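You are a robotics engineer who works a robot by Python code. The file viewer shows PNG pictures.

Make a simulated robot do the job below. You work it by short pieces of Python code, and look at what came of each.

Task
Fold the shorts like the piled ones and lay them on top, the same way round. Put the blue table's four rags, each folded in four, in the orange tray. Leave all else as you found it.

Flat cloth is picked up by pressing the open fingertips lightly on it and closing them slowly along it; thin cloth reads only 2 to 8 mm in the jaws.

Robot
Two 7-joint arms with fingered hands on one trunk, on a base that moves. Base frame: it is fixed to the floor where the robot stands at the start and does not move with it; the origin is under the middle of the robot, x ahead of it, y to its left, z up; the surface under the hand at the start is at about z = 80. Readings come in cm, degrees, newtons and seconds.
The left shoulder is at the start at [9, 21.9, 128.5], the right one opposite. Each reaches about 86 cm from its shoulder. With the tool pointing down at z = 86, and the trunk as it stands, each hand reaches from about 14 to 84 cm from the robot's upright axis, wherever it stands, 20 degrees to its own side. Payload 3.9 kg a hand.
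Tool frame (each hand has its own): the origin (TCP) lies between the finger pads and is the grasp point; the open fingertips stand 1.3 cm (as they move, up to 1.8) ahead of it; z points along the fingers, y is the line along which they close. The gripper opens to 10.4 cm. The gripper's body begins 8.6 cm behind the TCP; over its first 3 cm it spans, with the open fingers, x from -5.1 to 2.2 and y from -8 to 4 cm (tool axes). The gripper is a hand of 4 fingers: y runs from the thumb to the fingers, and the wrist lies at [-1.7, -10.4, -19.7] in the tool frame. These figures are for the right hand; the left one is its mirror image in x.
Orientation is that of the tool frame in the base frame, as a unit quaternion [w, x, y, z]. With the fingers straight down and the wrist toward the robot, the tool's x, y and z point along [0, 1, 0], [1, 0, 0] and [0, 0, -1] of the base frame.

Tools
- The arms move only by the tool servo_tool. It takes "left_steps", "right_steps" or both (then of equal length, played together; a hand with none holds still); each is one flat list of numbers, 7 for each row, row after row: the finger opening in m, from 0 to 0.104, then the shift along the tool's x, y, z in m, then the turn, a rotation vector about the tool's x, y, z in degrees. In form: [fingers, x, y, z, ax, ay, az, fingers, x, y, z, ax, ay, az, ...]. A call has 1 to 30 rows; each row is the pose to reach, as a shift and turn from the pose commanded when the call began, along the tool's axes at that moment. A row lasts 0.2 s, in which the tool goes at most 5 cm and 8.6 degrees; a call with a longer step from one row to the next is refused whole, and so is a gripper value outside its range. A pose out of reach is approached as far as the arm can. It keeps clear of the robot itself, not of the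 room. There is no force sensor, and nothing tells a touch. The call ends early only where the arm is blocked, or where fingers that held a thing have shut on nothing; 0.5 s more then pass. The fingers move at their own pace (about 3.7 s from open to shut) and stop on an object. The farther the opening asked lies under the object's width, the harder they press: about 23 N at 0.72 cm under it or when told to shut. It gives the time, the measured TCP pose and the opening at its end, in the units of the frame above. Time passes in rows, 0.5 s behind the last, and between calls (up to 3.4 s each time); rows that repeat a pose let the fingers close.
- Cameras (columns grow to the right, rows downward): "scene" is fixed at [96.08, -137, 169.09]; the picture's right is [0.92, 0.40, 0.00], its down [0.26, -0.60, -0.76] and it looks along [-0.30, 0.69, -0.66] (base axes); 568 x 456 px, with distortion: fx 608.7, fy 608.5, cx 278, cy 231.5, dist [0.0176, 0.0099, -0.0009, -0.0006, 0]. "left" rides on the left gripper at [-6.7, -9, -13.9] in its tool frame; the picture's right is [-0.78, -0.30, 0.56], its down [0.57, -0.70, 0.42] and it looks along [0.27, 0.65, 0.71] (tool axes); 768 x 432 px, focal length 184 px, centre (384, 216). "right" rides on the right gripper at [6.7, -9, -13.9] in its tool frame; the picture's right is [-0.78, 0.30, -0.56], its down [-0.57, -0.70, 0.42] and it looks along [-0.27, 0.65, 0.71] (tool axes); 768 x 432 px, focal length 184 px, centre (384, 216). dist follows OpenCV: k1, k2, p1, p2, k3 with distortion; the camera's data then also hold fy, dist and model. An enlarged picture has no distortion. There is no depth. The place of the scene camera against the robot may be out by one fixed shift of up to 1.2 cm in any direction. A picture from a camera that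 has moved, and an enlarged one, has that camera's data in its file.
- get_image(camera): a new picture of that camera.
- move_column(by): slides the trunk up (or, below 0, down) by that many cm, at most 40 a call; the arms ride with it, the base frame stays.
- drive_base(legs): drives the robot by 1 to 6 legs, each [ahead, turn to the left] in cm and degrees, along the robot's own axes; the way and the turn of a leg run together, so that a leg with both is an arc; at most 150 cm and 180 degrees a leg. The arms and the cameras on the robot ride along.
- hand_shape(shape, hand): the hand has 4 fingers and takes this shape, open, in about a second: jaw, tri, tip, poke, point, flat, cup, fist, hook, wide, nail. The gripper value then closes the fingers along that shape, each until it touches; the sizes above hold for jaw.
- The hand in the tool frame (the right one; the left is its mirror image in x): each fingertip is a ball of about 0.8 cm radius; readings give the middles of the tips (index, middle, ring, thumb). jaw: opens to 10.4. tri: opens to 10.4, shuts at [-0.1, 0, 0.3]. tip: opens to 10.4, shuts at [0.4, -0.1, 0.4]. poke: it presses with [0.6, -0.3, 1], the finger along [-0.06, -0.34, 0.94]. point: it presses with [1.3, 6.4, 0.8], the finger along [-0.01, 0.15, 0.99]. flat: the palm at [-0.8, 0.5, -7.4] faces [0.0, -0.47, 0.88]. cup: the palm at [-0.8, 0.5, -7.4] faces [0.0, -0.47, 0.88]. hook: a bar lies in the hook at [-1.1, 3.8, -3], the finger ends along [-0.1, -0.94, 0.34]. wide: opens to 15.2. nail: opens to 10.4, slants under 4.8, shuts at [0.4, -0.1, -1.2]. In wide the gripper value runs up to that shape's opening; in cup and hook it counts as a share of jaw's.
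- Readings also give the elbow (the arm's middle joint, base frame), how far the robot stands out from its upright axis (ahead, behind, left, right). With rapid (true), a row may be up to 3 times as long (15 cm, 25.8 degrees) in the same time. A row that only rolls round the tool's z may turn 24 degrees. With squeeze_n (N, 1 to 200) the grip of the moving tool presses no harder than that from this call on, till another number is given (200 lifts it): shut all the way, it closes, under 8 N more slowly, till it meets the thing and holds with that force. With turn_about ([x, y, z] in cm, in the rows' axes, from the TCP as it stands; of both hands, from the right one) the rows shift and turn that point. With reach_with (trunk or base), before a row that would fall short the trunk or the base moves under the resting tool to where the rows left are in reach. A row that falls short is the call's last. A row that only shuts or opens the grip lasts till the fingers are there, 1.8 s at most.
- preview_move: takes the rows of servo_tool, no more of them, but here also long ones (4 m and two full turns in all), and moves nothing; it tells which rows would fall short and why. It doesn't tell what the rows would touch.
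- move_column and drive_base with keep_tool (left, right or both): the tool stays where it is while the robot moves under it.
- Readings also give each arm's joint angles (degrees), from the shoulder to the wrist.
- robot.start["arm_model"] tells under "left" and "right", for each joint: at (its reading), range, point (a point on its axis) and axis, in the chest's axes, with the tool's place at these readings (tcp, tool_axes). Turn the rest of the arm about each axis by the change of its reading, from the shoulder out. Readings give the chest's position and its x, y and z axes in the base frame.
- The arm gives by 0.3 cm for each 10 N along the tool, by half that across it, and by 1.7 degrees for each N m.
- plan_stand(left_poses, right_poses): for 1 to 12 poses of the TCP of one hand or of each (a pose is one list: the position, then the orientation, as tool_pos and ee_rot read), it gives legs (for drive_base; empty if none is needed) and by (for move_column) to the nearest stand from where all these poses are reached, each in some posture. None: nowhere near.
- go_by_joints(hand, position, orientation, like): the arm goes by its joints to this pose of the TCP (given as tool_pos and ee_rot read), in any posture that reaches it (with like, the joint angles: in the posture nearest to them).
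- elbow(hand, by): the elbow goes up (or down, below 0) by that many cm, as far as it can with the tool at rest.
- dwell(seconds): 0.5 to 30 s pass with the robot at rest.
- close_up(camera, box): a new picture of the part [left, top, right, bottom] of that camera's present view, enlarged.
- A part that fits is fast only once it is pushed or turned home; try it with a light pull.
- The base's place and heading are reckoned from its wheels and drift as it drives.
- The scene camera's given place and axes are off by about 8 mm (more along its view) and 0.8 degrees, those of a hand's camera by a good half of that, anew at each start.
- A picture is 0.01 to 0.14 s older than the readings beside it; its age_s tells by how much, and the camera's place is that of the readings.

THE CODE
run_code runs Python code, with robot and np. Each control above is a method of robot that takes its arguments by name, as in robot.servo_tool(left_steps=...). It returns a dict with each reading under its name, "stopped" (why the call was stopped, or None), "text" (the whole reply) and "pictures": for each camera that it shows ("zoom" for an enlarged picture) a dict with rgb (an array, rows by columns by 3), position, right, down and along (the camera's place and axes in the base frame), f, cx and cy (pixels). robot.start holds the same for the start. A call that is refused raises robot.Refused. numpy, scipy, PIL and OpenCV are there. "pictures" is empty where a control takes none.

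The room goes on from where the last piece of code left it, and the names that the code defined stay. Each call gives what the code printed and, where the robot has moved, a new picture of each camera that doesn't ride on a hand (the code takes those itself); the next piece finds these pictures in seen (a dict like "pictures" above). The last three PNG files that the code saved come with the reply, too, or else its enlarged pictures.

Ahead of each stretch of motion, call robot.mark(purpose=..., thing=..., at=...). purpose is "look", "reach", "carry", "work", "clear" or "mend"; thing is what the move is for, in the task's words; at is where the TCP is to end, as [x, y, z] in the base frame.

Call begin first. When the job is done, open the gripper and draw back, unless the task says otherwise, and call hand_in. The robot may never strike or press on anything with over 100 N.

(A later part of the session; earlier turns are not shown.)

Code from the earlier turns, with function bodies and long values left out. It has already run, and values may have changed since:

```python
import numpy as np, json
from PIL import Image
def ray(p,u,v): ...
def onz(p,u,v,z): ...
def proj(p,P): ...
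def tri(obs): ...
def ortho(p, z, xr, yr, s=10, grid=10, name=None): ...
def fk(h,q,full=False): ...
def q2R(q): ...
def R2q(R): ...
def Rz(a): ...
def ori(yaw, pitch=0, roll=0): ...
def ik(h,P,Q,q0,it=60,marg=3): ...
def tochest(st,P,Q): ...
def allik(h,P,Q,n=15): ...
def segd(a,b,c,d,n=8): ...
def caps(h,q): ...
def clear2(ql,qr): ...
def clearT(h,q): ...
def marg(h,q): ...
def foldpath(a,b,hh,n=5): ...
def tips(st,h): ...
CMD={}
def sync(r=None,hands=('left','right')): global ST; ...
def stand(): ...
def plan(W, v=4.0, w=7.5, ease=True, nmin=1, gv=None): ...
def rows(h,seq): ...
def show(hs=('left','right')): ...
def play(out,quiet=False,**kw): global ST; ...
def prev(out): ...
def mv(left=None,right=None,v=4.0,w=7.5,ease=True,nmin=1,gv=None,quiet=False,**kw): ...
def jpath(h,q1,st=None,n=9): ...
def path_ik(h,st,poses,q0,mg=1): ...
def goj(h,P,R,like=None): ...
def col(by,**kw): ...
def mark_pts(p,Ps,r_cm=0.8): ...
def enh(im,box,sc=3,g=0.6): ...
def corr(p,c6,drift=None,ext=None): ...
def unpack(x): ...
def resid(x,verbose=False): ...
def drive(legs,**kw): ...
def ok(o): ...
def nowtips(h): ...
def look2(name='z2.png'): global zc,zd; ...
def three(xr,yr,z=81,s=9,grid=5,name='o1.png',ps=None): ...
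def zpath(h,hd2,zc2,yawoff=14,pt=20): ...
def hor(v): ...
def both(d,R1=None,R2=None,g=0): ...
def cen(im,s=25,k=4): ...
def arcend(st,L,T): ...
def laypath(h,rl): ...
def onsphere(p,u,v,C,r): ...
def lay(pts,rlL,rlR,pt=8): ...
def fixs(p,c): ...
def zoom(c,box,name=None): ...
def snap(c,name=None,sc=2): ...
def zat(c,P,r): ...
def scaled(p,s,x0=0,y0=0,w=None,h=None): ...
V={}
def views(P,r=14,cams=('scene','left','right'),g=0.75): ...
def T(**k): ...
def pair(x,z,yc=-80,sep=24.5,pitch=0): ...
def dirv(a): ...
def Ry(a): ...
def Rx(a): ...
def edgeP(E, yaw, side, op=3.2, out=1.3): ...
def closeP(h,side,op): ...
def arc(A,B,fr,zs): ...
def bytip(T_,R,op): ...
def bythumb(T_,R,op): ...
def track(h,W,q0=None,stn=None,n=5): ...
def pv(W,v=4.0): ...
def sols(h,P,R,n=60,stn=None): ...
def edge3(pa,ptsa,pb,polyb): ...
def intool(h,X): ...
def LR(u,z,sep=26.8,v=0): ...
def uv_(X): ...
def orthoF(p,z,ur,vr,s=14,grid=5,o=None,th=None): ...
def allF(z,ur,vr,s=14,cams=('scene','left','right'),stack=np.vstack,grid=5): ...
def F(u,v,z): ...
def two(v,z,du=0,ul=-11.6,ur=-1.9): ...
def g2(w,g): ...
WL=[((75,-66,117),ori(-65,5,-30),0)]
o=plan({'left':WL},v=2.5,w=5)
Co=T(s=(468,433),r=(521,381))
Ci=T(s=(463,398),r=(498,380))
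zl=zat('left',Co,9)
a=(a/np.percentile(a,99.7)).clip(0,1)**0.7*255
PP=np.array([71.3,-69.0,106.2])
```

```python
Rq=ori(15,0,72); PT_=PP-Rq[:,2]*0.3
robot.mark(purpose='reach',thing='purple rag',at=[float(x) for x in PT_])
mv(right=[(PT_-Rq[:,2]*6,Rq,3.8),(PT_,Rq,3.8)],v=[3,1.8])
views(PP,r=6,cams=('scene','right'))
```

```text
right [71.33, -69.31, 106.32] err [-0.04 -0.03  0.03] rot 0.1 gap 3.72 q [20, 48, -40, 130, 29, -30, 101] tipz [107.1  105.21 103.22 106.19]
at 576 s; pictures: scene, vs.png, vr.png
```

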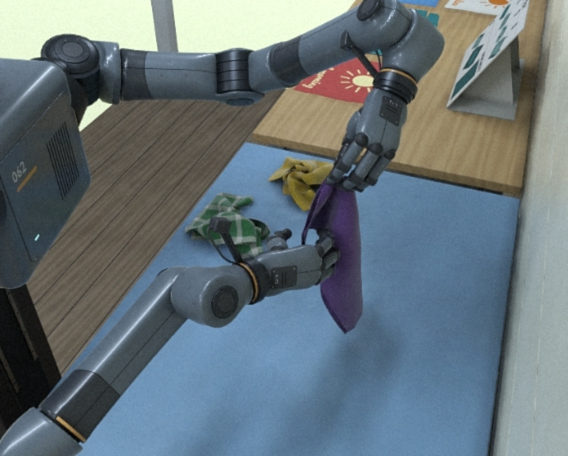

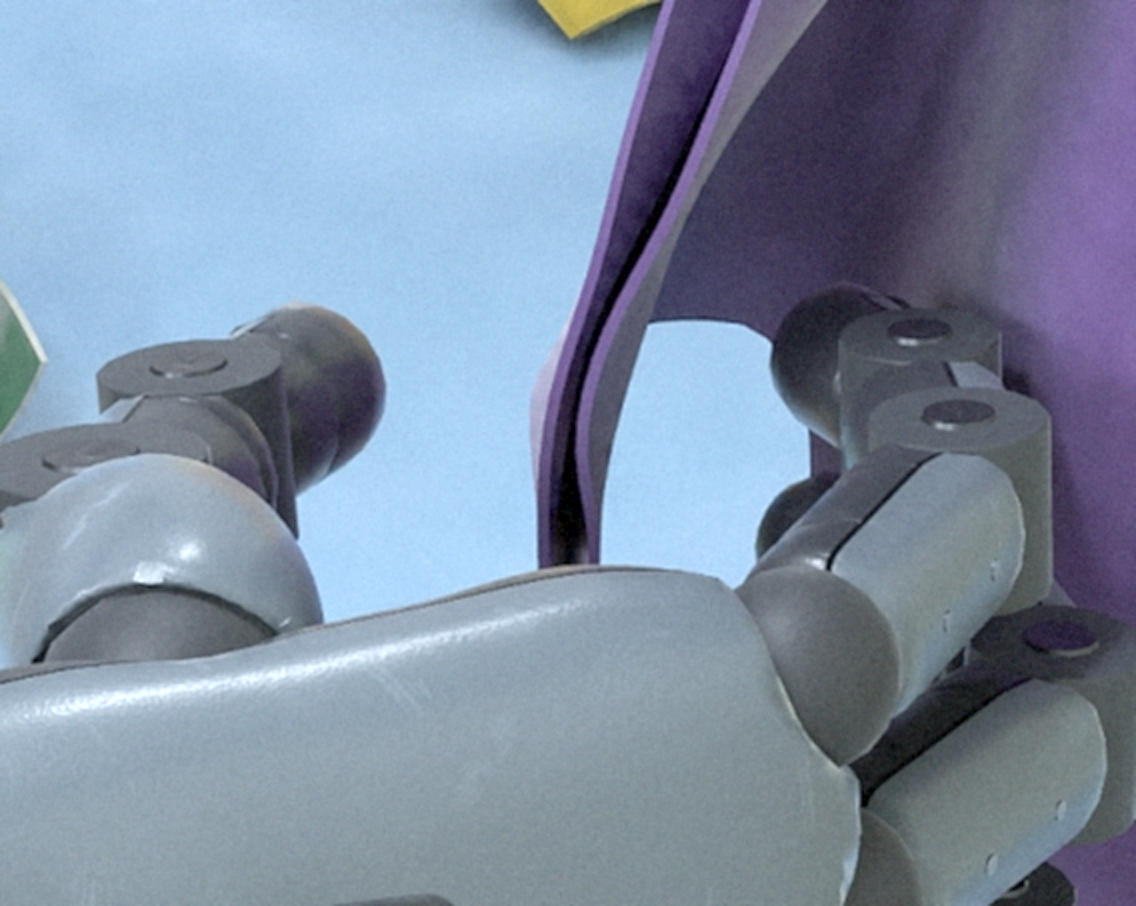

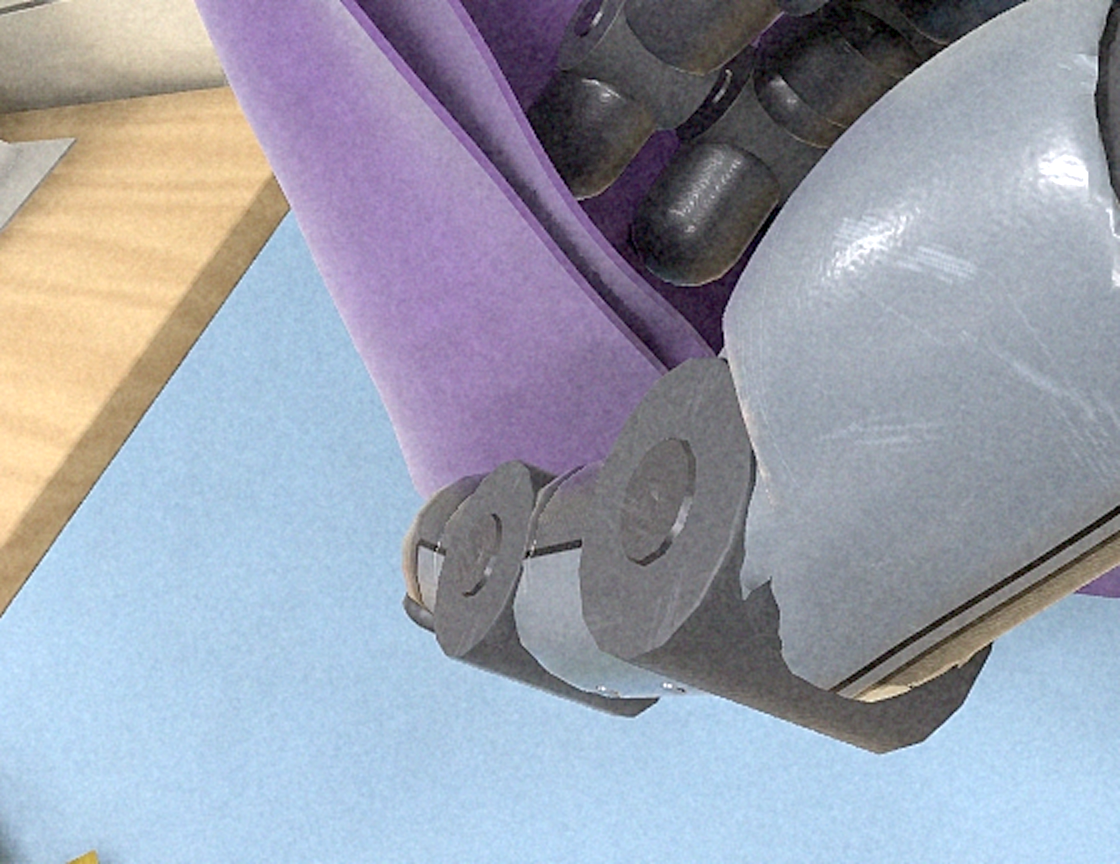

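```python
mv(right=[(None,None,0),(None,None,0)],gv=0.5,ease=False)
TH=40; U=dirv(TH); Vv=dirv(TH+90); M0=np.array([62,-85.,0])
def LR(u,z,sep=11.6,v=0):
    c=M0+u*U+v*Vv+np.array([0,0,z]); return c+Vv*sep/2,c-Vv*sep/2
a,b=LR(0,114)
WL=[((70,-70,117),ori(-58,3,-38),0),(a,ori(-50,0,-45),0)]
WR=[((72,-79,111),ori(27,8,38),0),(b,ori(40,14,6),0)]
for u,z,rl,pr in [(3,111.2,-48,12),(9,108.3,-50,10),(15,102.6,-50,6),(22,92.8,-45,4)]:
    a,b=LR(u,z); WL.append((a,ori(-50,0,rl),0)); WR.append((b,ori(40,pr,4),0))
track('left',WL); track('right',WR)
o=plan({'left':WL[:2],'right':WR[:2]},v=2.2,w=6); print([round(float(np.linalg.norm(a[0]-b[0])),1) for a,b in zip(o['left'],o['right'])])
if ok(plan({'left':WL,'right':WR})):
    robot.mark(purpose='work',thing='purple rag',at=[float(x) for x in WR[-1][0]])
    play(o); robot.dwell(seconds=0.6)
    views(M0+np.array([0,0,100]),r=19)
```

```text
right [71.34, -69.32, 106.34] err [-0.03 -0.04  0.05] rot 0.1 gap 0.6 q [20, 48, -40, 130, 29, -30, 101] tipz [107.06 105.2  103.46 106.25]
left [ 70. -70. 117.] [ 66  46 -32  91 123 -89   1] 0.0
left [ 58. -81. 114.] [ 52  48 -30 126 113 -72  30] 0.0
left [ 61. -79. 111.] [ 47  45 -29 120 113 -75  24] 0.0
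left [ 65. -75. 108.] [ 47  42 -29 107 114 -80  14] 0.0
left [ 70. -71. 103.] [ 48  39 -32  91 114 -84   1] 0.0
left [ 75. -66.  93.] [ 52  32 -37  66 108 -85 -19] 0.0
right [ 72. -79. 111.] [ 35  81 -31 141  65 -41  74] 0.0
right [ 66. -89. 114.] [  34   15    7  141   53 -112   25] 9.9
right [ 68. -88. 111.] [  28    2   -2  141   27 -112   10] 8.5
right [ 73. -84. 108.] [  23   17  -12  140   27 -105   18] 5.6
right [ 77. -80. 103.] [ 31  43 -28 128  40 -82  36] 0.0
right [ 83. -75.  93.] [ 38  41 -45 108  37 -65  37] 0.0
[11.5, 11.1, 10.8, 10.5, 10.5, 10.6, 10.9, 11.2, 11.5, 11.6, 11.7, 11.7, 11.7, 11.6, 11.6, 11.6]
right hand would fall short: row 8, 9, 10, 11, 12 (row 8: joint 4, 6 at its end (1 is at the shoulder); short by 1.8 cm and 3.0 degrees; another posture of the arm reaches the last pose; with reach_with the robot looks for a place from which the rows are in reach)
at 583 s; pictures: scene
```

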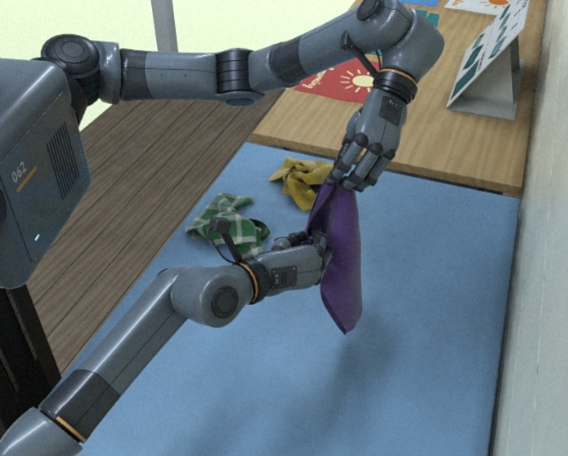

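```python
TH=50; U=dirv(TH); Vv=dirv(TH+90); M0=np.array([68.5,-80.,0])
a,b=LR(0,114)
WL=[((70,-69,117),ori(-55,3,-38),0),(a,ori(-40,0,-45),0)]
WR=[((74,-77,110.5),ori(32,5,38),0),(b,ori(50,8,6),0)]
for u,z,rl,pr in [(3,111.2,-48,8),(9,108.3,-50,6),(15,102.6,-50,4),(22,92.8,-45,2)]:
    a,b=LR(u,z); WL.append((a,ori(-40,0,rl),0)); WR.append((b,ori(50,pr,4),0))
track('left',WL); track('right',WR)
o=plan({'left':WL[:2],'right':WR[:2]},v=2.0,w=6); print([round(float(np.linalg.norm(a[0]-b[0])),1) for a,b in zip(o['left'],o['right'])])
if ok(plan({'left':WL,'right':WR})):
    robot.mark(purpose='work',thing='purple rag',at=[float(x) for x in WR[-1][0]])
    play(o); robot.dwell(seconds=0.6)
    views(M0+np.array([0,0,100]),r=19)
```

```text
left [ 70. -69. 117.] [ 65  48 -30  93 122 -88   2] 0.0
left [ 64. -76. 114.] [ 51  51 -28 120 111 -71  30] 0.0
left [ 66. -74. 111.] [ 46  47 -26 114 110 -74  24] 0.0
left [ 70. -69. 108.] [ 46  45 -25 100 112 -80  14] 0.0
left [ 74. -65. 103.] [ 48  41 -27  84 112 -84   0] 0.0
left [ 78. -59.  93.] [ 54  33 -32  56 106 -86 -22] 0.0
right [ 74. -77. 110.] [ 46  77 -40 132  77 -42  64] 0.0
right [ 73. -84. 114.] [ 50  86 -30 138  84 -58  38] 0.0
right [ 75. -81. 111.] [ 50  76 -36 135  72 -62  39] 0.0
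right [ 79. -77. 108.] [ 58  64 -47 123  66 -63  38] 0.0
right [ 83. -72. 103.] [ 62  53 -57 109  61 -59  36] 0.0
right [ 87. -67.  93.] [ 63  37 -65  85  57 -51  30] 0.0
[11.5, 11.1, 10.8, 10.6, 10.6, 10.7, 10.9, 11.1, 11.3, 11.4, 11.4, 11.4, 11.5, 11.5, 11.6]
left [64.04, -76.38, 114.18] err [-0.02 -0.11  0.18] rot 0.5 gap 0.28 q [49, 49, -26, 120, 109, -73, 30] tipz [114.48 113.16 112.04 114.28]
right [72.67, -83.7, 113.92] err [-0.27  0.03 -0.08] rot 0.3 gap 0.56 q [58, 91, -40, 139, 86, -52, 38] tipz [113.88 113.69 113.78 113.86]
at 589 s; pictures: scene, vs.png, vl.png, vr.png
```

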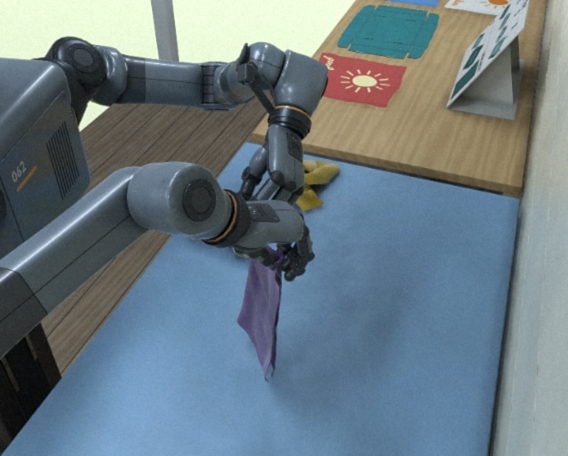

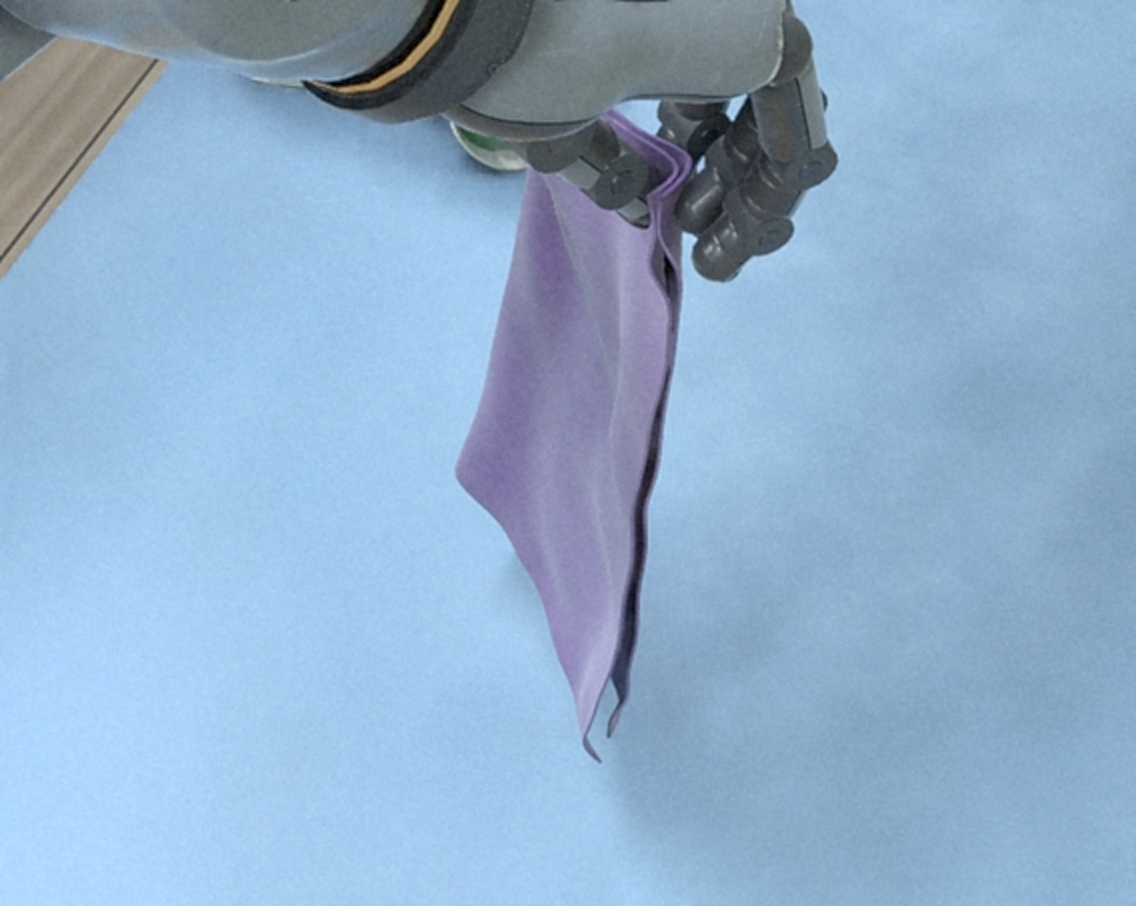

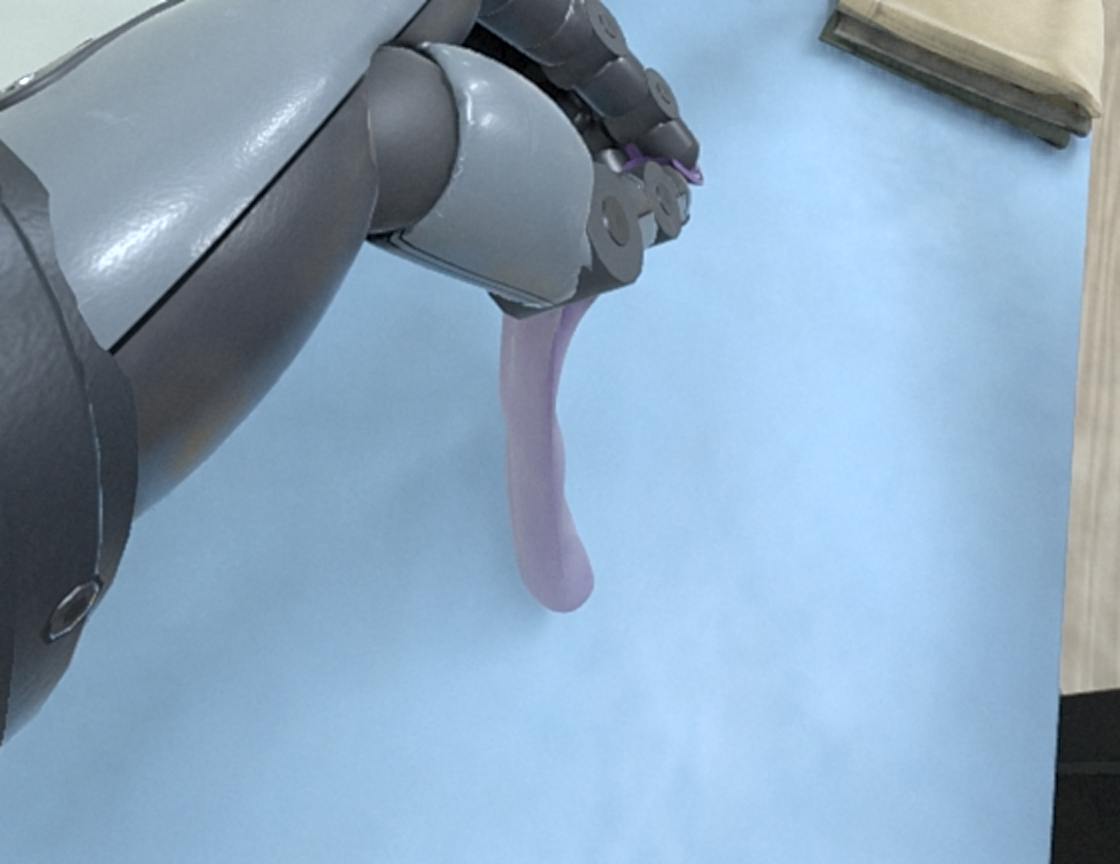

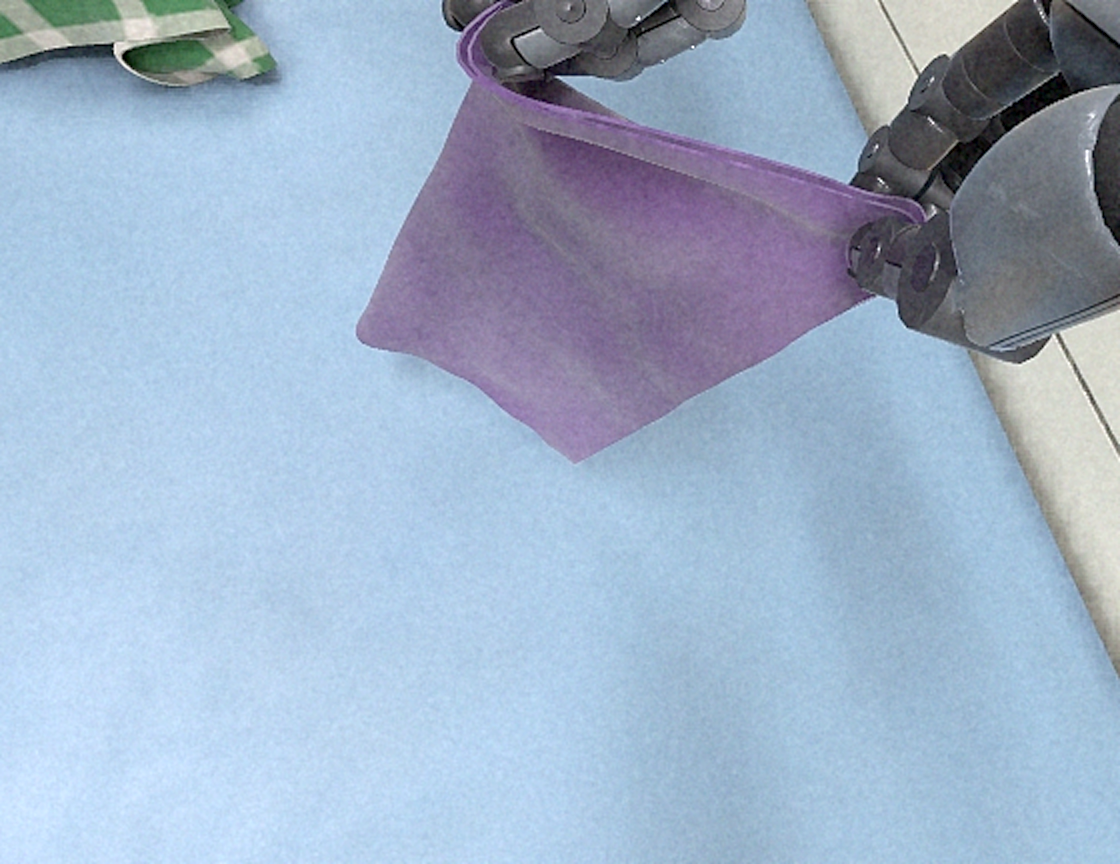

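```python
print(uv_(T(s=(456,472),r=(357,330))),uv_(T(s=(600,762),r=(576,463))))
WL=[];WR=[]
for u,z,rl,pr in [(2.5,112,-48,8),(8.5,109.2,-50,6),(15,102.8,-50,4),(22,92.8,-45,2)]:
    a,b=LR(u,z,10.8); WL.append((a,ori(-40,0,rl),0)); WR.append((b,ori(50,pr,4),0))
o=plan({'left':WL,'right':WR},v=[1.6,2,2,2])
if ok(o):
    play(o)
    views(F(12,0,84),r=15)
```

```text
[ 60.7 -73.3  86.2] [0.64 0.64]
[ 70.6 -82.3  84.6] [0.46 0.46]
[ 0.1 10.3 86.2] [-0.4 -3.  84.6]
left [78.44, -59.7, 92.86] err [-0.06 -0.02  0.06] rot 0.2 gap 0.0 q [54, 32, -31, 55, 105, -86, -21] tipz [93.03 91.81 90.71 92.9 ]
right [86.68, -66.63, 92.76] err [-0.1  -0.01 -0.04] rot 0.3 gap 0.56 q [66, 38, -69, 86, 58, -48, 33] tipz [92.56 92.45 92.65 92.71]
at 598 s; pictures: scene, vs.png, vl.png, vr.png
```

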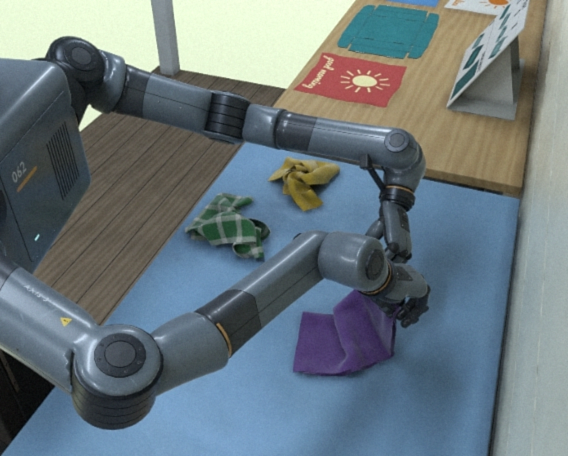

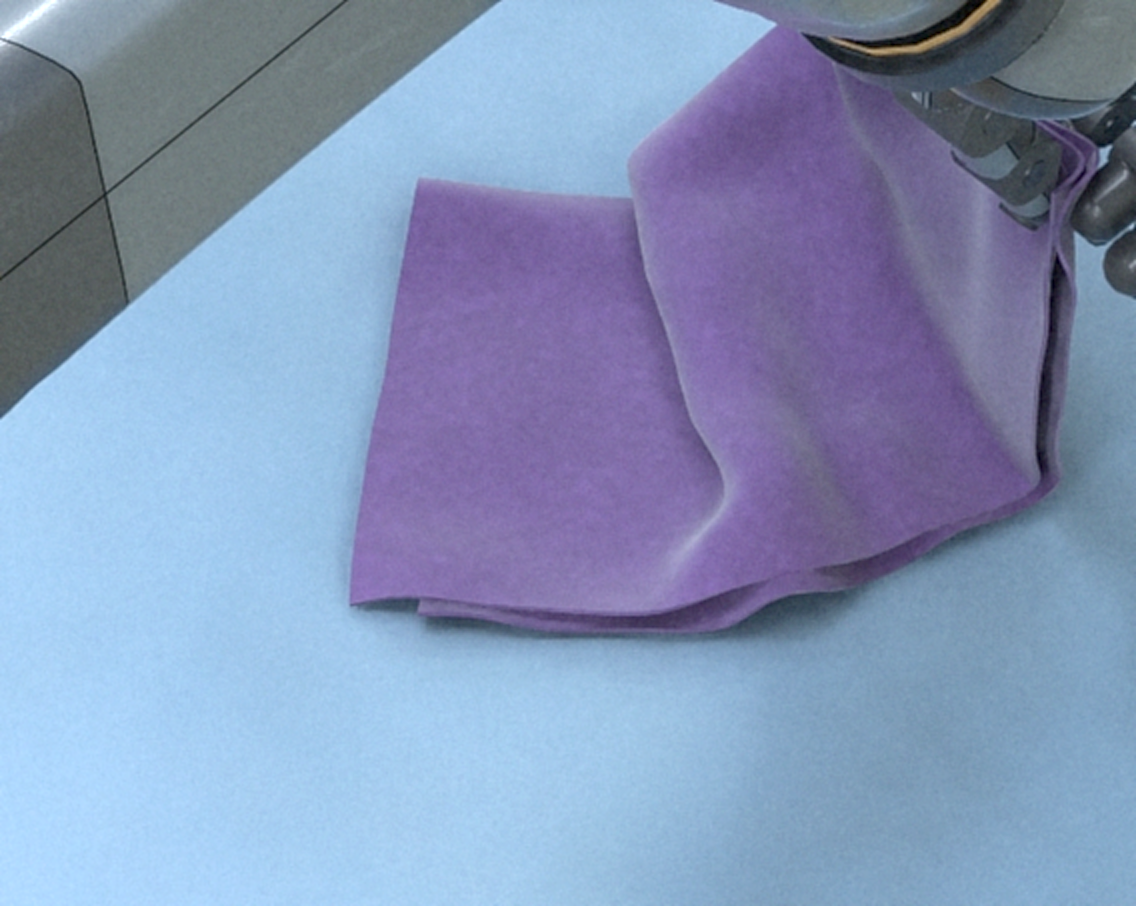

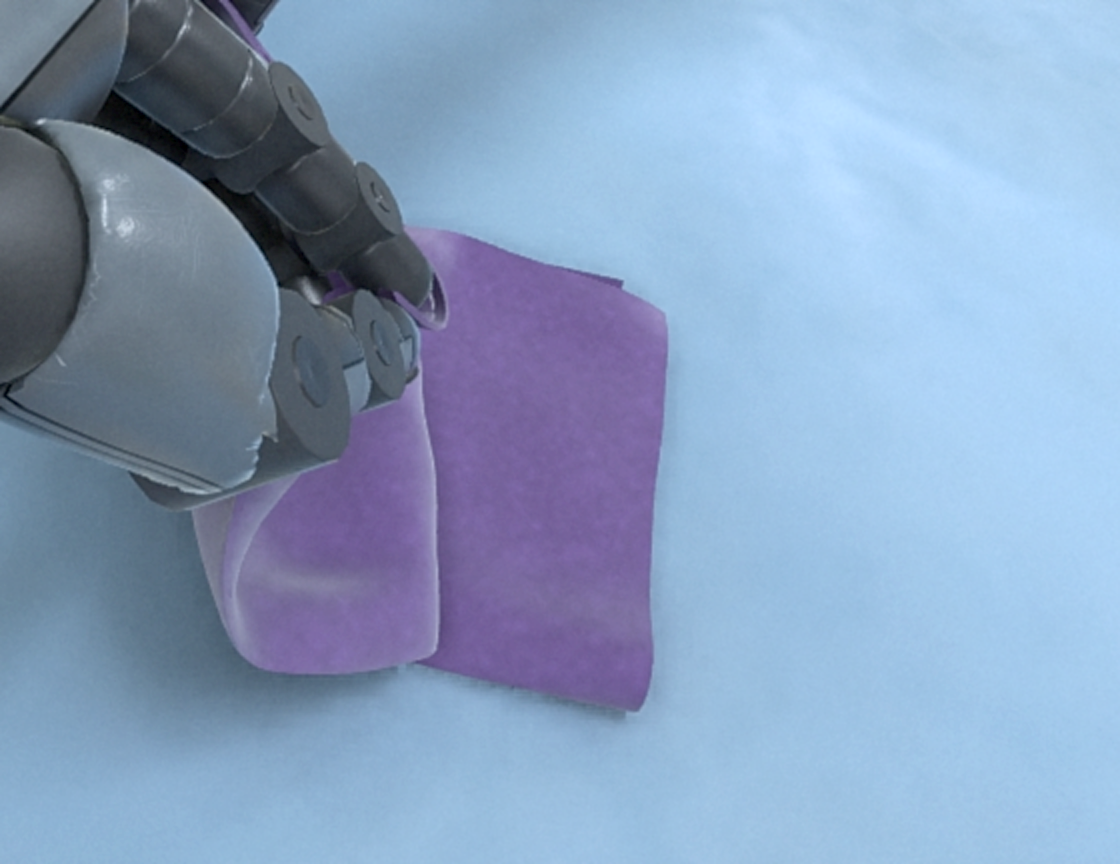

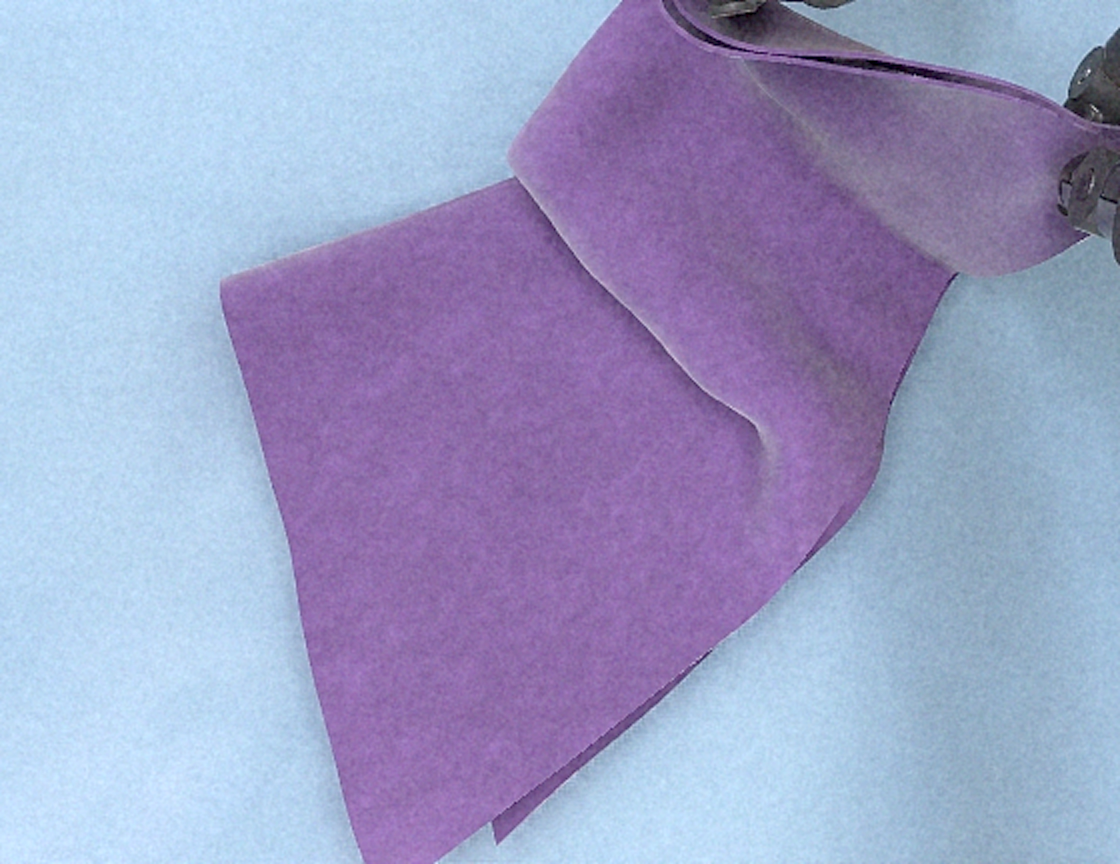

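```python
pts={}
for nm,k in [('Bend',dict(s=(419,180),r=(220,284),l=(640,712))),('open top',dict(s=(350,606),l=(668,315))),('open low',dict(s=(420,616),r=(497,845),l=(622,281))),('pleatB',dict(s=(630,160),r=(507,158),l=(437,648))),('apex',dict(s=(727,490),r=(762,432)))]:
    print(nm,end=' '); pts[nm]=T(**k)
print(onz(V['s'],632,199,81.3),onz(V['s'],720,630,80.4),onz(V['s'],1057,485,80.6))
Image.fromarray(np.hstack([ortho(V[c],81,(60,92),(-86,-54),s=15,grid=5) for c in 'srl'])).save('o1.png')
```

```text
Bend [ 69.3 -62.3  81.1] [0.2  0.27 0.07]
open top [ 72.8 -75.8  80.4] [0.1 0.1]
open low [ 74.8 -75.7  80.9] [0.28 0.22 0.07]
pleatB [ 74.6 -60.1  82.1] [0.16 0.36 0.2 ]
apex [ 80.7 -69.3  81.5] [0.26 0.26]
[ 74.82053883 -60.83419575  81.3       ] [ 81.47612121 -72.78870889  80.4       ] [ 88.04833572 -65.15329399  80.6       ]
at 598 s; pictures: o1.png
```

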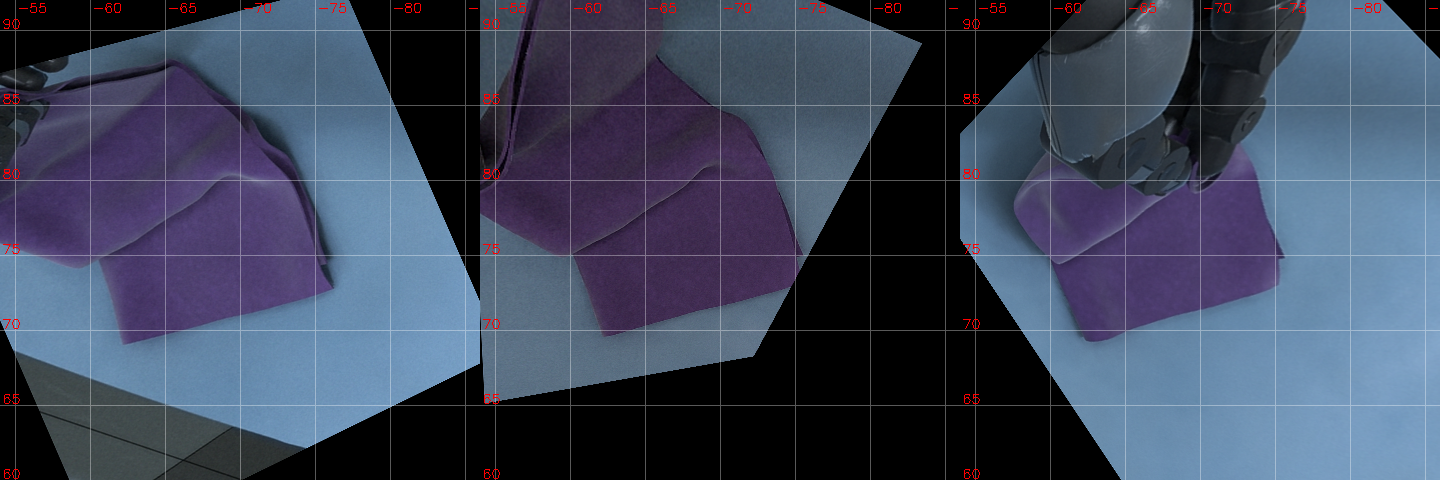

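```python
def pair_(c,z,th,rl,pr,sep=10.8,rr=4,pl=0):
    c=np.array([c[0],c[1],z],float); v=dirv(th+90)
    return (c+v*sep/2,ori(th-90,pl,rl),0),(c-v*sep/2,ori(th,pr,rr),0)
A=[pair_((77,-68),106,52,-45,4),pair_((73,-82),113,68,-50,6),pair_((70,-106),112.5,88,-52,6)]
B=[pair_((70,-103),110.3,88,-52,6),pair_((70.3,-93),106,88,-52,4),pair_((70.8,-79),97,88,-45,2),pair_((71.2,-66),89.5,88,-30,0)]
track('left',[w[0] for w in A+B]); track('right',[w[1] for w in A+B])
if ok(plan({'left':[w[0] for w in A+B],'right':[w[1] for w in A+B]})):
    robot.mark(purpose='mend',thing='purple rag',at=[float(x) for x in B[-1][1][0]])
    mv(left=[w[0] for w in A],right=[w[1] for w in A],v=2.4,w=5); robot.dwell(seconds=0.6)
    views((70,-106,98),r=17,cams=('right','left'))
```

```text
left [ 73. -65. 106.] [ 48  46 -27  93 110 -81   6] 0.0
left [ 68. -80. 113.] [ 47  47 -33 124  89 -60  52] 0.0
left [  65. -106.  112.] [ 61   9 -64 118  24 -68 110] 0.0
left [  65. -103.  110.] [ 54  12 -63 122  22 -67 106] 0.0
left [ 65. -93. 106.] [ 37  27 -57 132  26 -62  92] 0.0
left [ 65. -79.  97.] [ 22  47 -47 135  39 -50  72] 0.0
left [ 66. -66.  90.] [ 17  62 -43 130  46 -44  55] 0.0
right [ 81. -71. 106.] [ 69  55 -59 111  67 -59  37] 0.0
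right [ 78. -84. 113.] [ 60  80 -40 121 102 -59   4] 0.0
right [  75. -106.  112.] [  4  99  13 106 139 -79 -51] 0.0
right [  75. -103.  110.] [ 12  81  11 112 123 -84 -40] 0.0
right [ 76. -93. 106.] [ 29  74 -11 118 110 -76 -29] 0.0
right [ 76. -79.  97.] [ 44  56 -40 112  88 -66 -17] 0.0
right [ 77. -66.  90.] [ 55  34 -56  91  76 -59 -13] 0.0
left [64.44, -105.86, 112.61] err [-0.16 -0.05  0.11] rot 0.4 gap 0.0 q [65, 12, -66, 119, 25, -66, 115] tipz [112.89 111.43 110.21 112.64]
right [75.24, -106.18, 112.49] err [-0.16  0.01 -0.01] rot 0.4 gap 0.56 q [38, 112, -29, 107, 152, -72, -60] tipz [112.37 112.26 112.44 112.43]
at 609 s; pictures: scene, vr.png, vl.png
```

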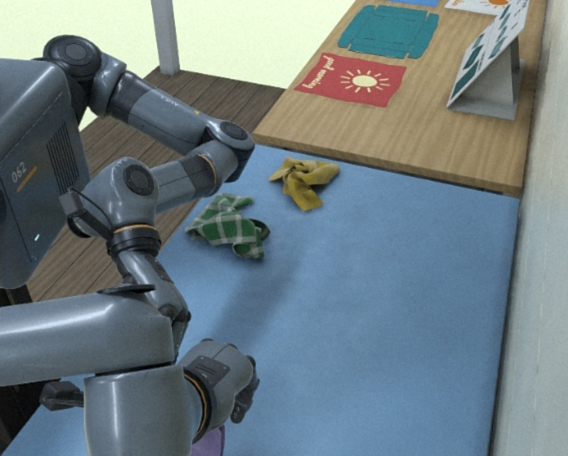

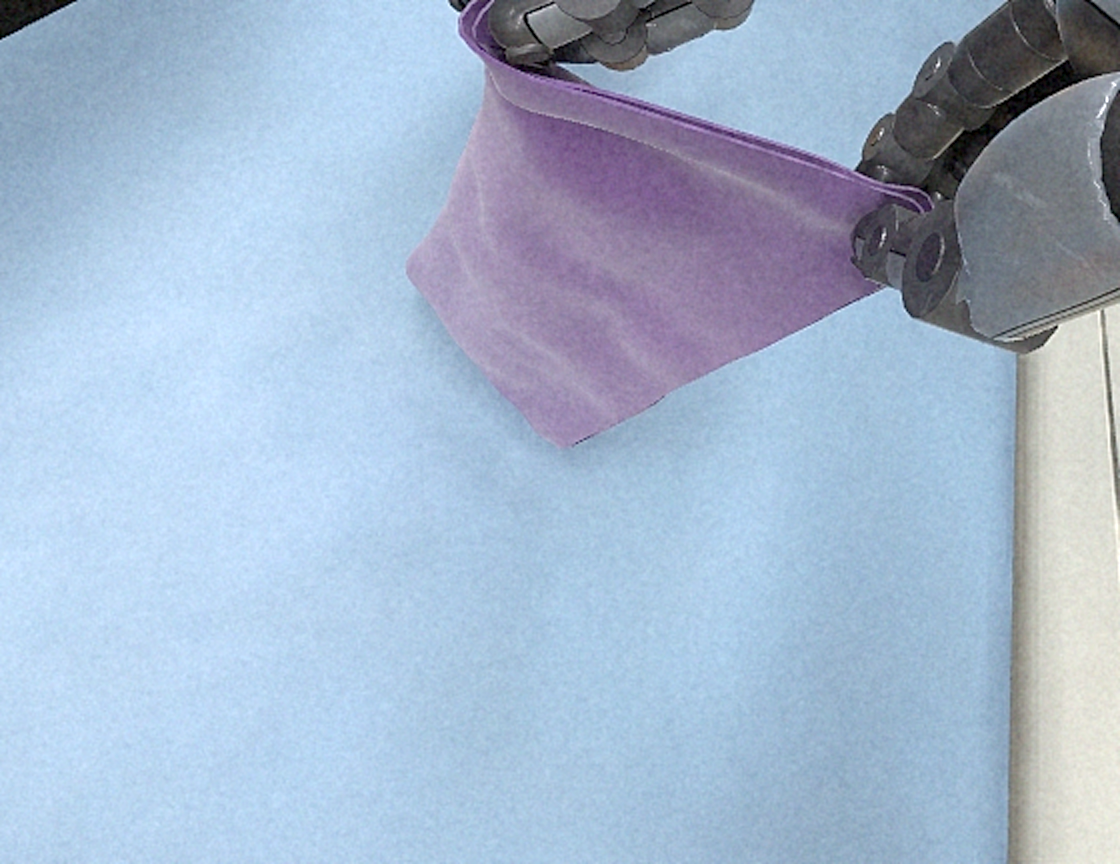

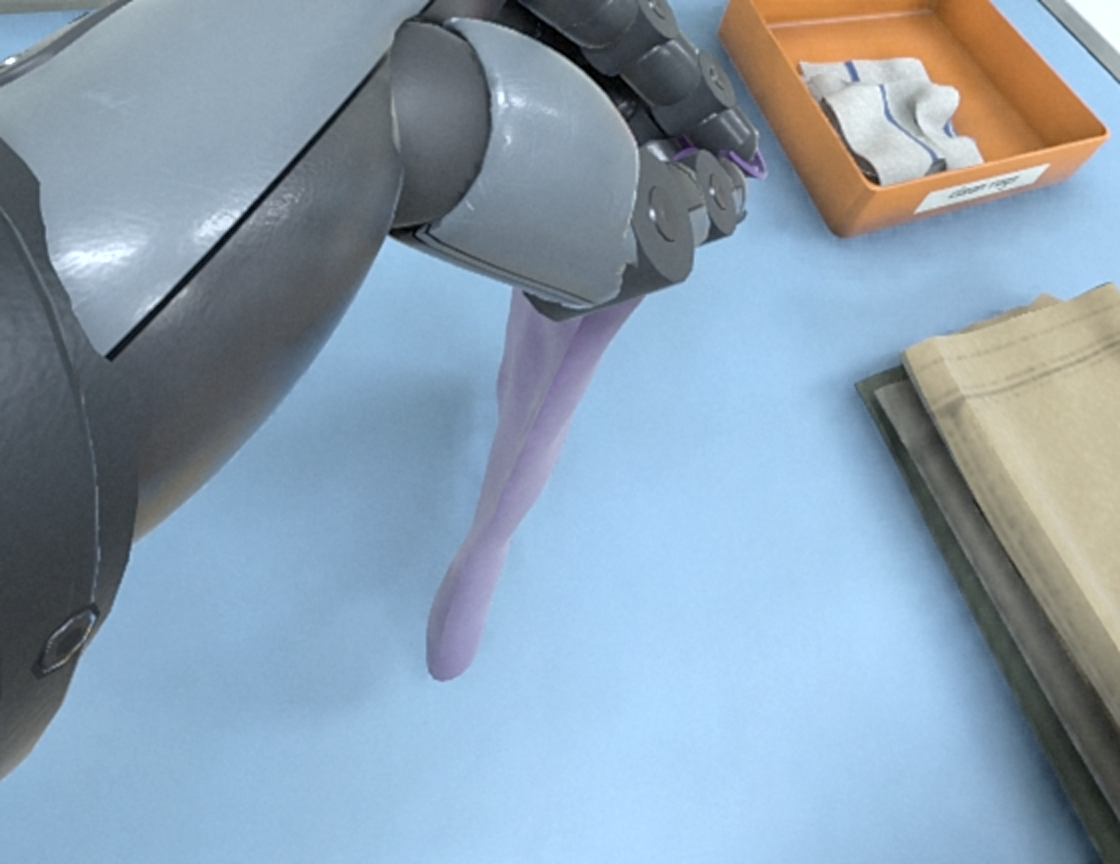

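```python
T(r=(406,267),l=(447,680))
views((70,-106,90),r=12,cams=('right','left'))
```

```text
[  60.4 -101.4   82.5] [0.27 0.27]
at 613 s; pictures: vr.png, vl.png
```

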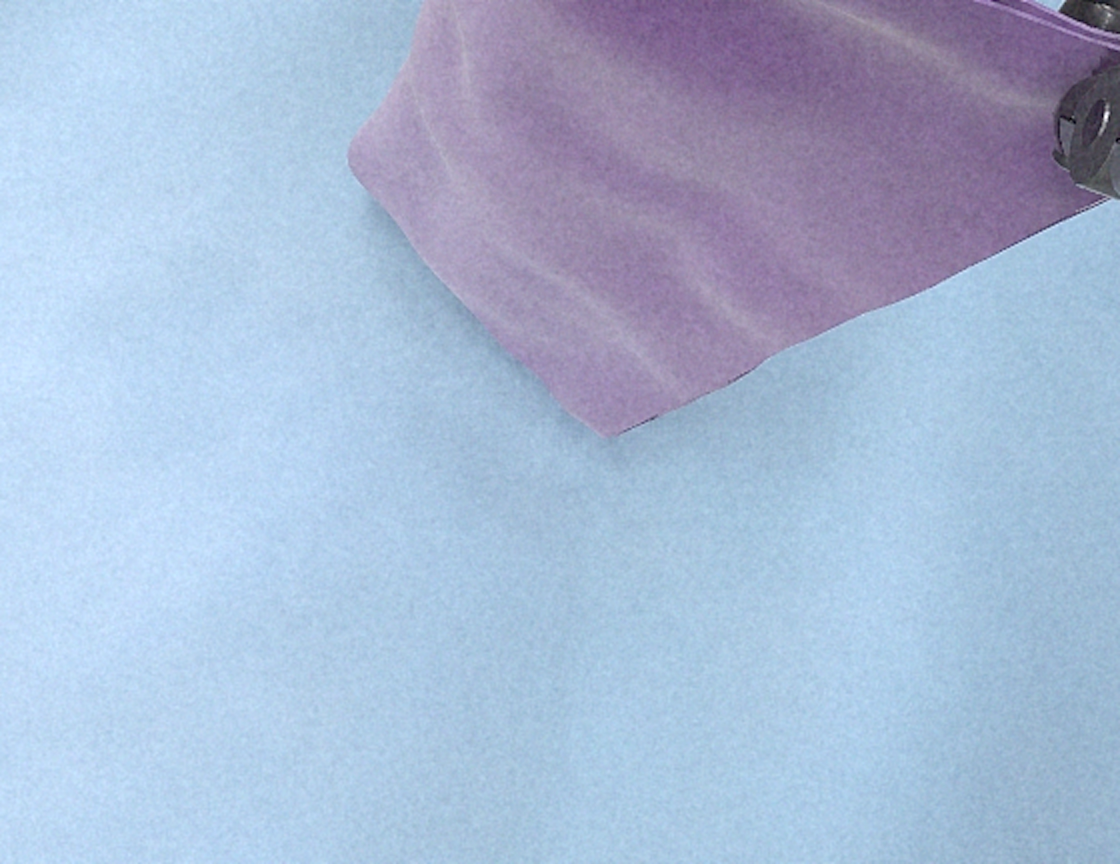

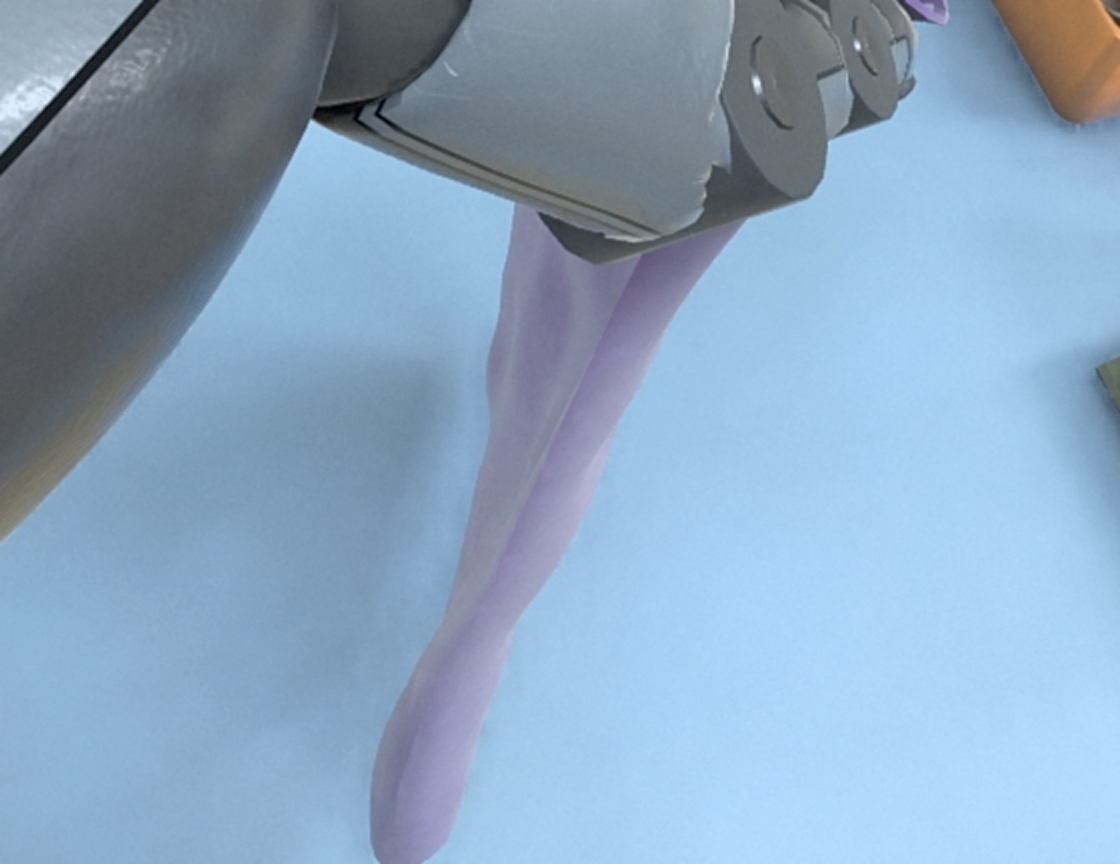

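```python
B=[pair_((70,-99),111.8,88,-52,6),pair_((70.3,-89),107.5,88,-52,4),pair_((70.8,-76),99,88,-48,2),pair_((71.2,-62),89.5,88,-35,0)]
o=plan({'left':[w[0] for w in B],'right':[w[1] for w in B]},v=2.2)
if ok(o):
    play(o)
    views((70,-78,83),r=19)
```

```text
left [65.73, -61.8, 89.64] err [-0.07  0.01  0.14] rot 0.4 gap 0.0 q [36, 80, -65, 128, 58, -21, 59] tipz [89.65 88.73 87.9  89.69]
right [76.51, -62.22, 89.54] err [-0.09 -0.03  0.04] rot 0.4 gap 0.56 q [64, 31, -66, 85, 81, -52, -11] tipz [89.3  89.2  89.42 89.49]
at 623 s; pictures: scene, vs.png, vl.png, vr.png
```

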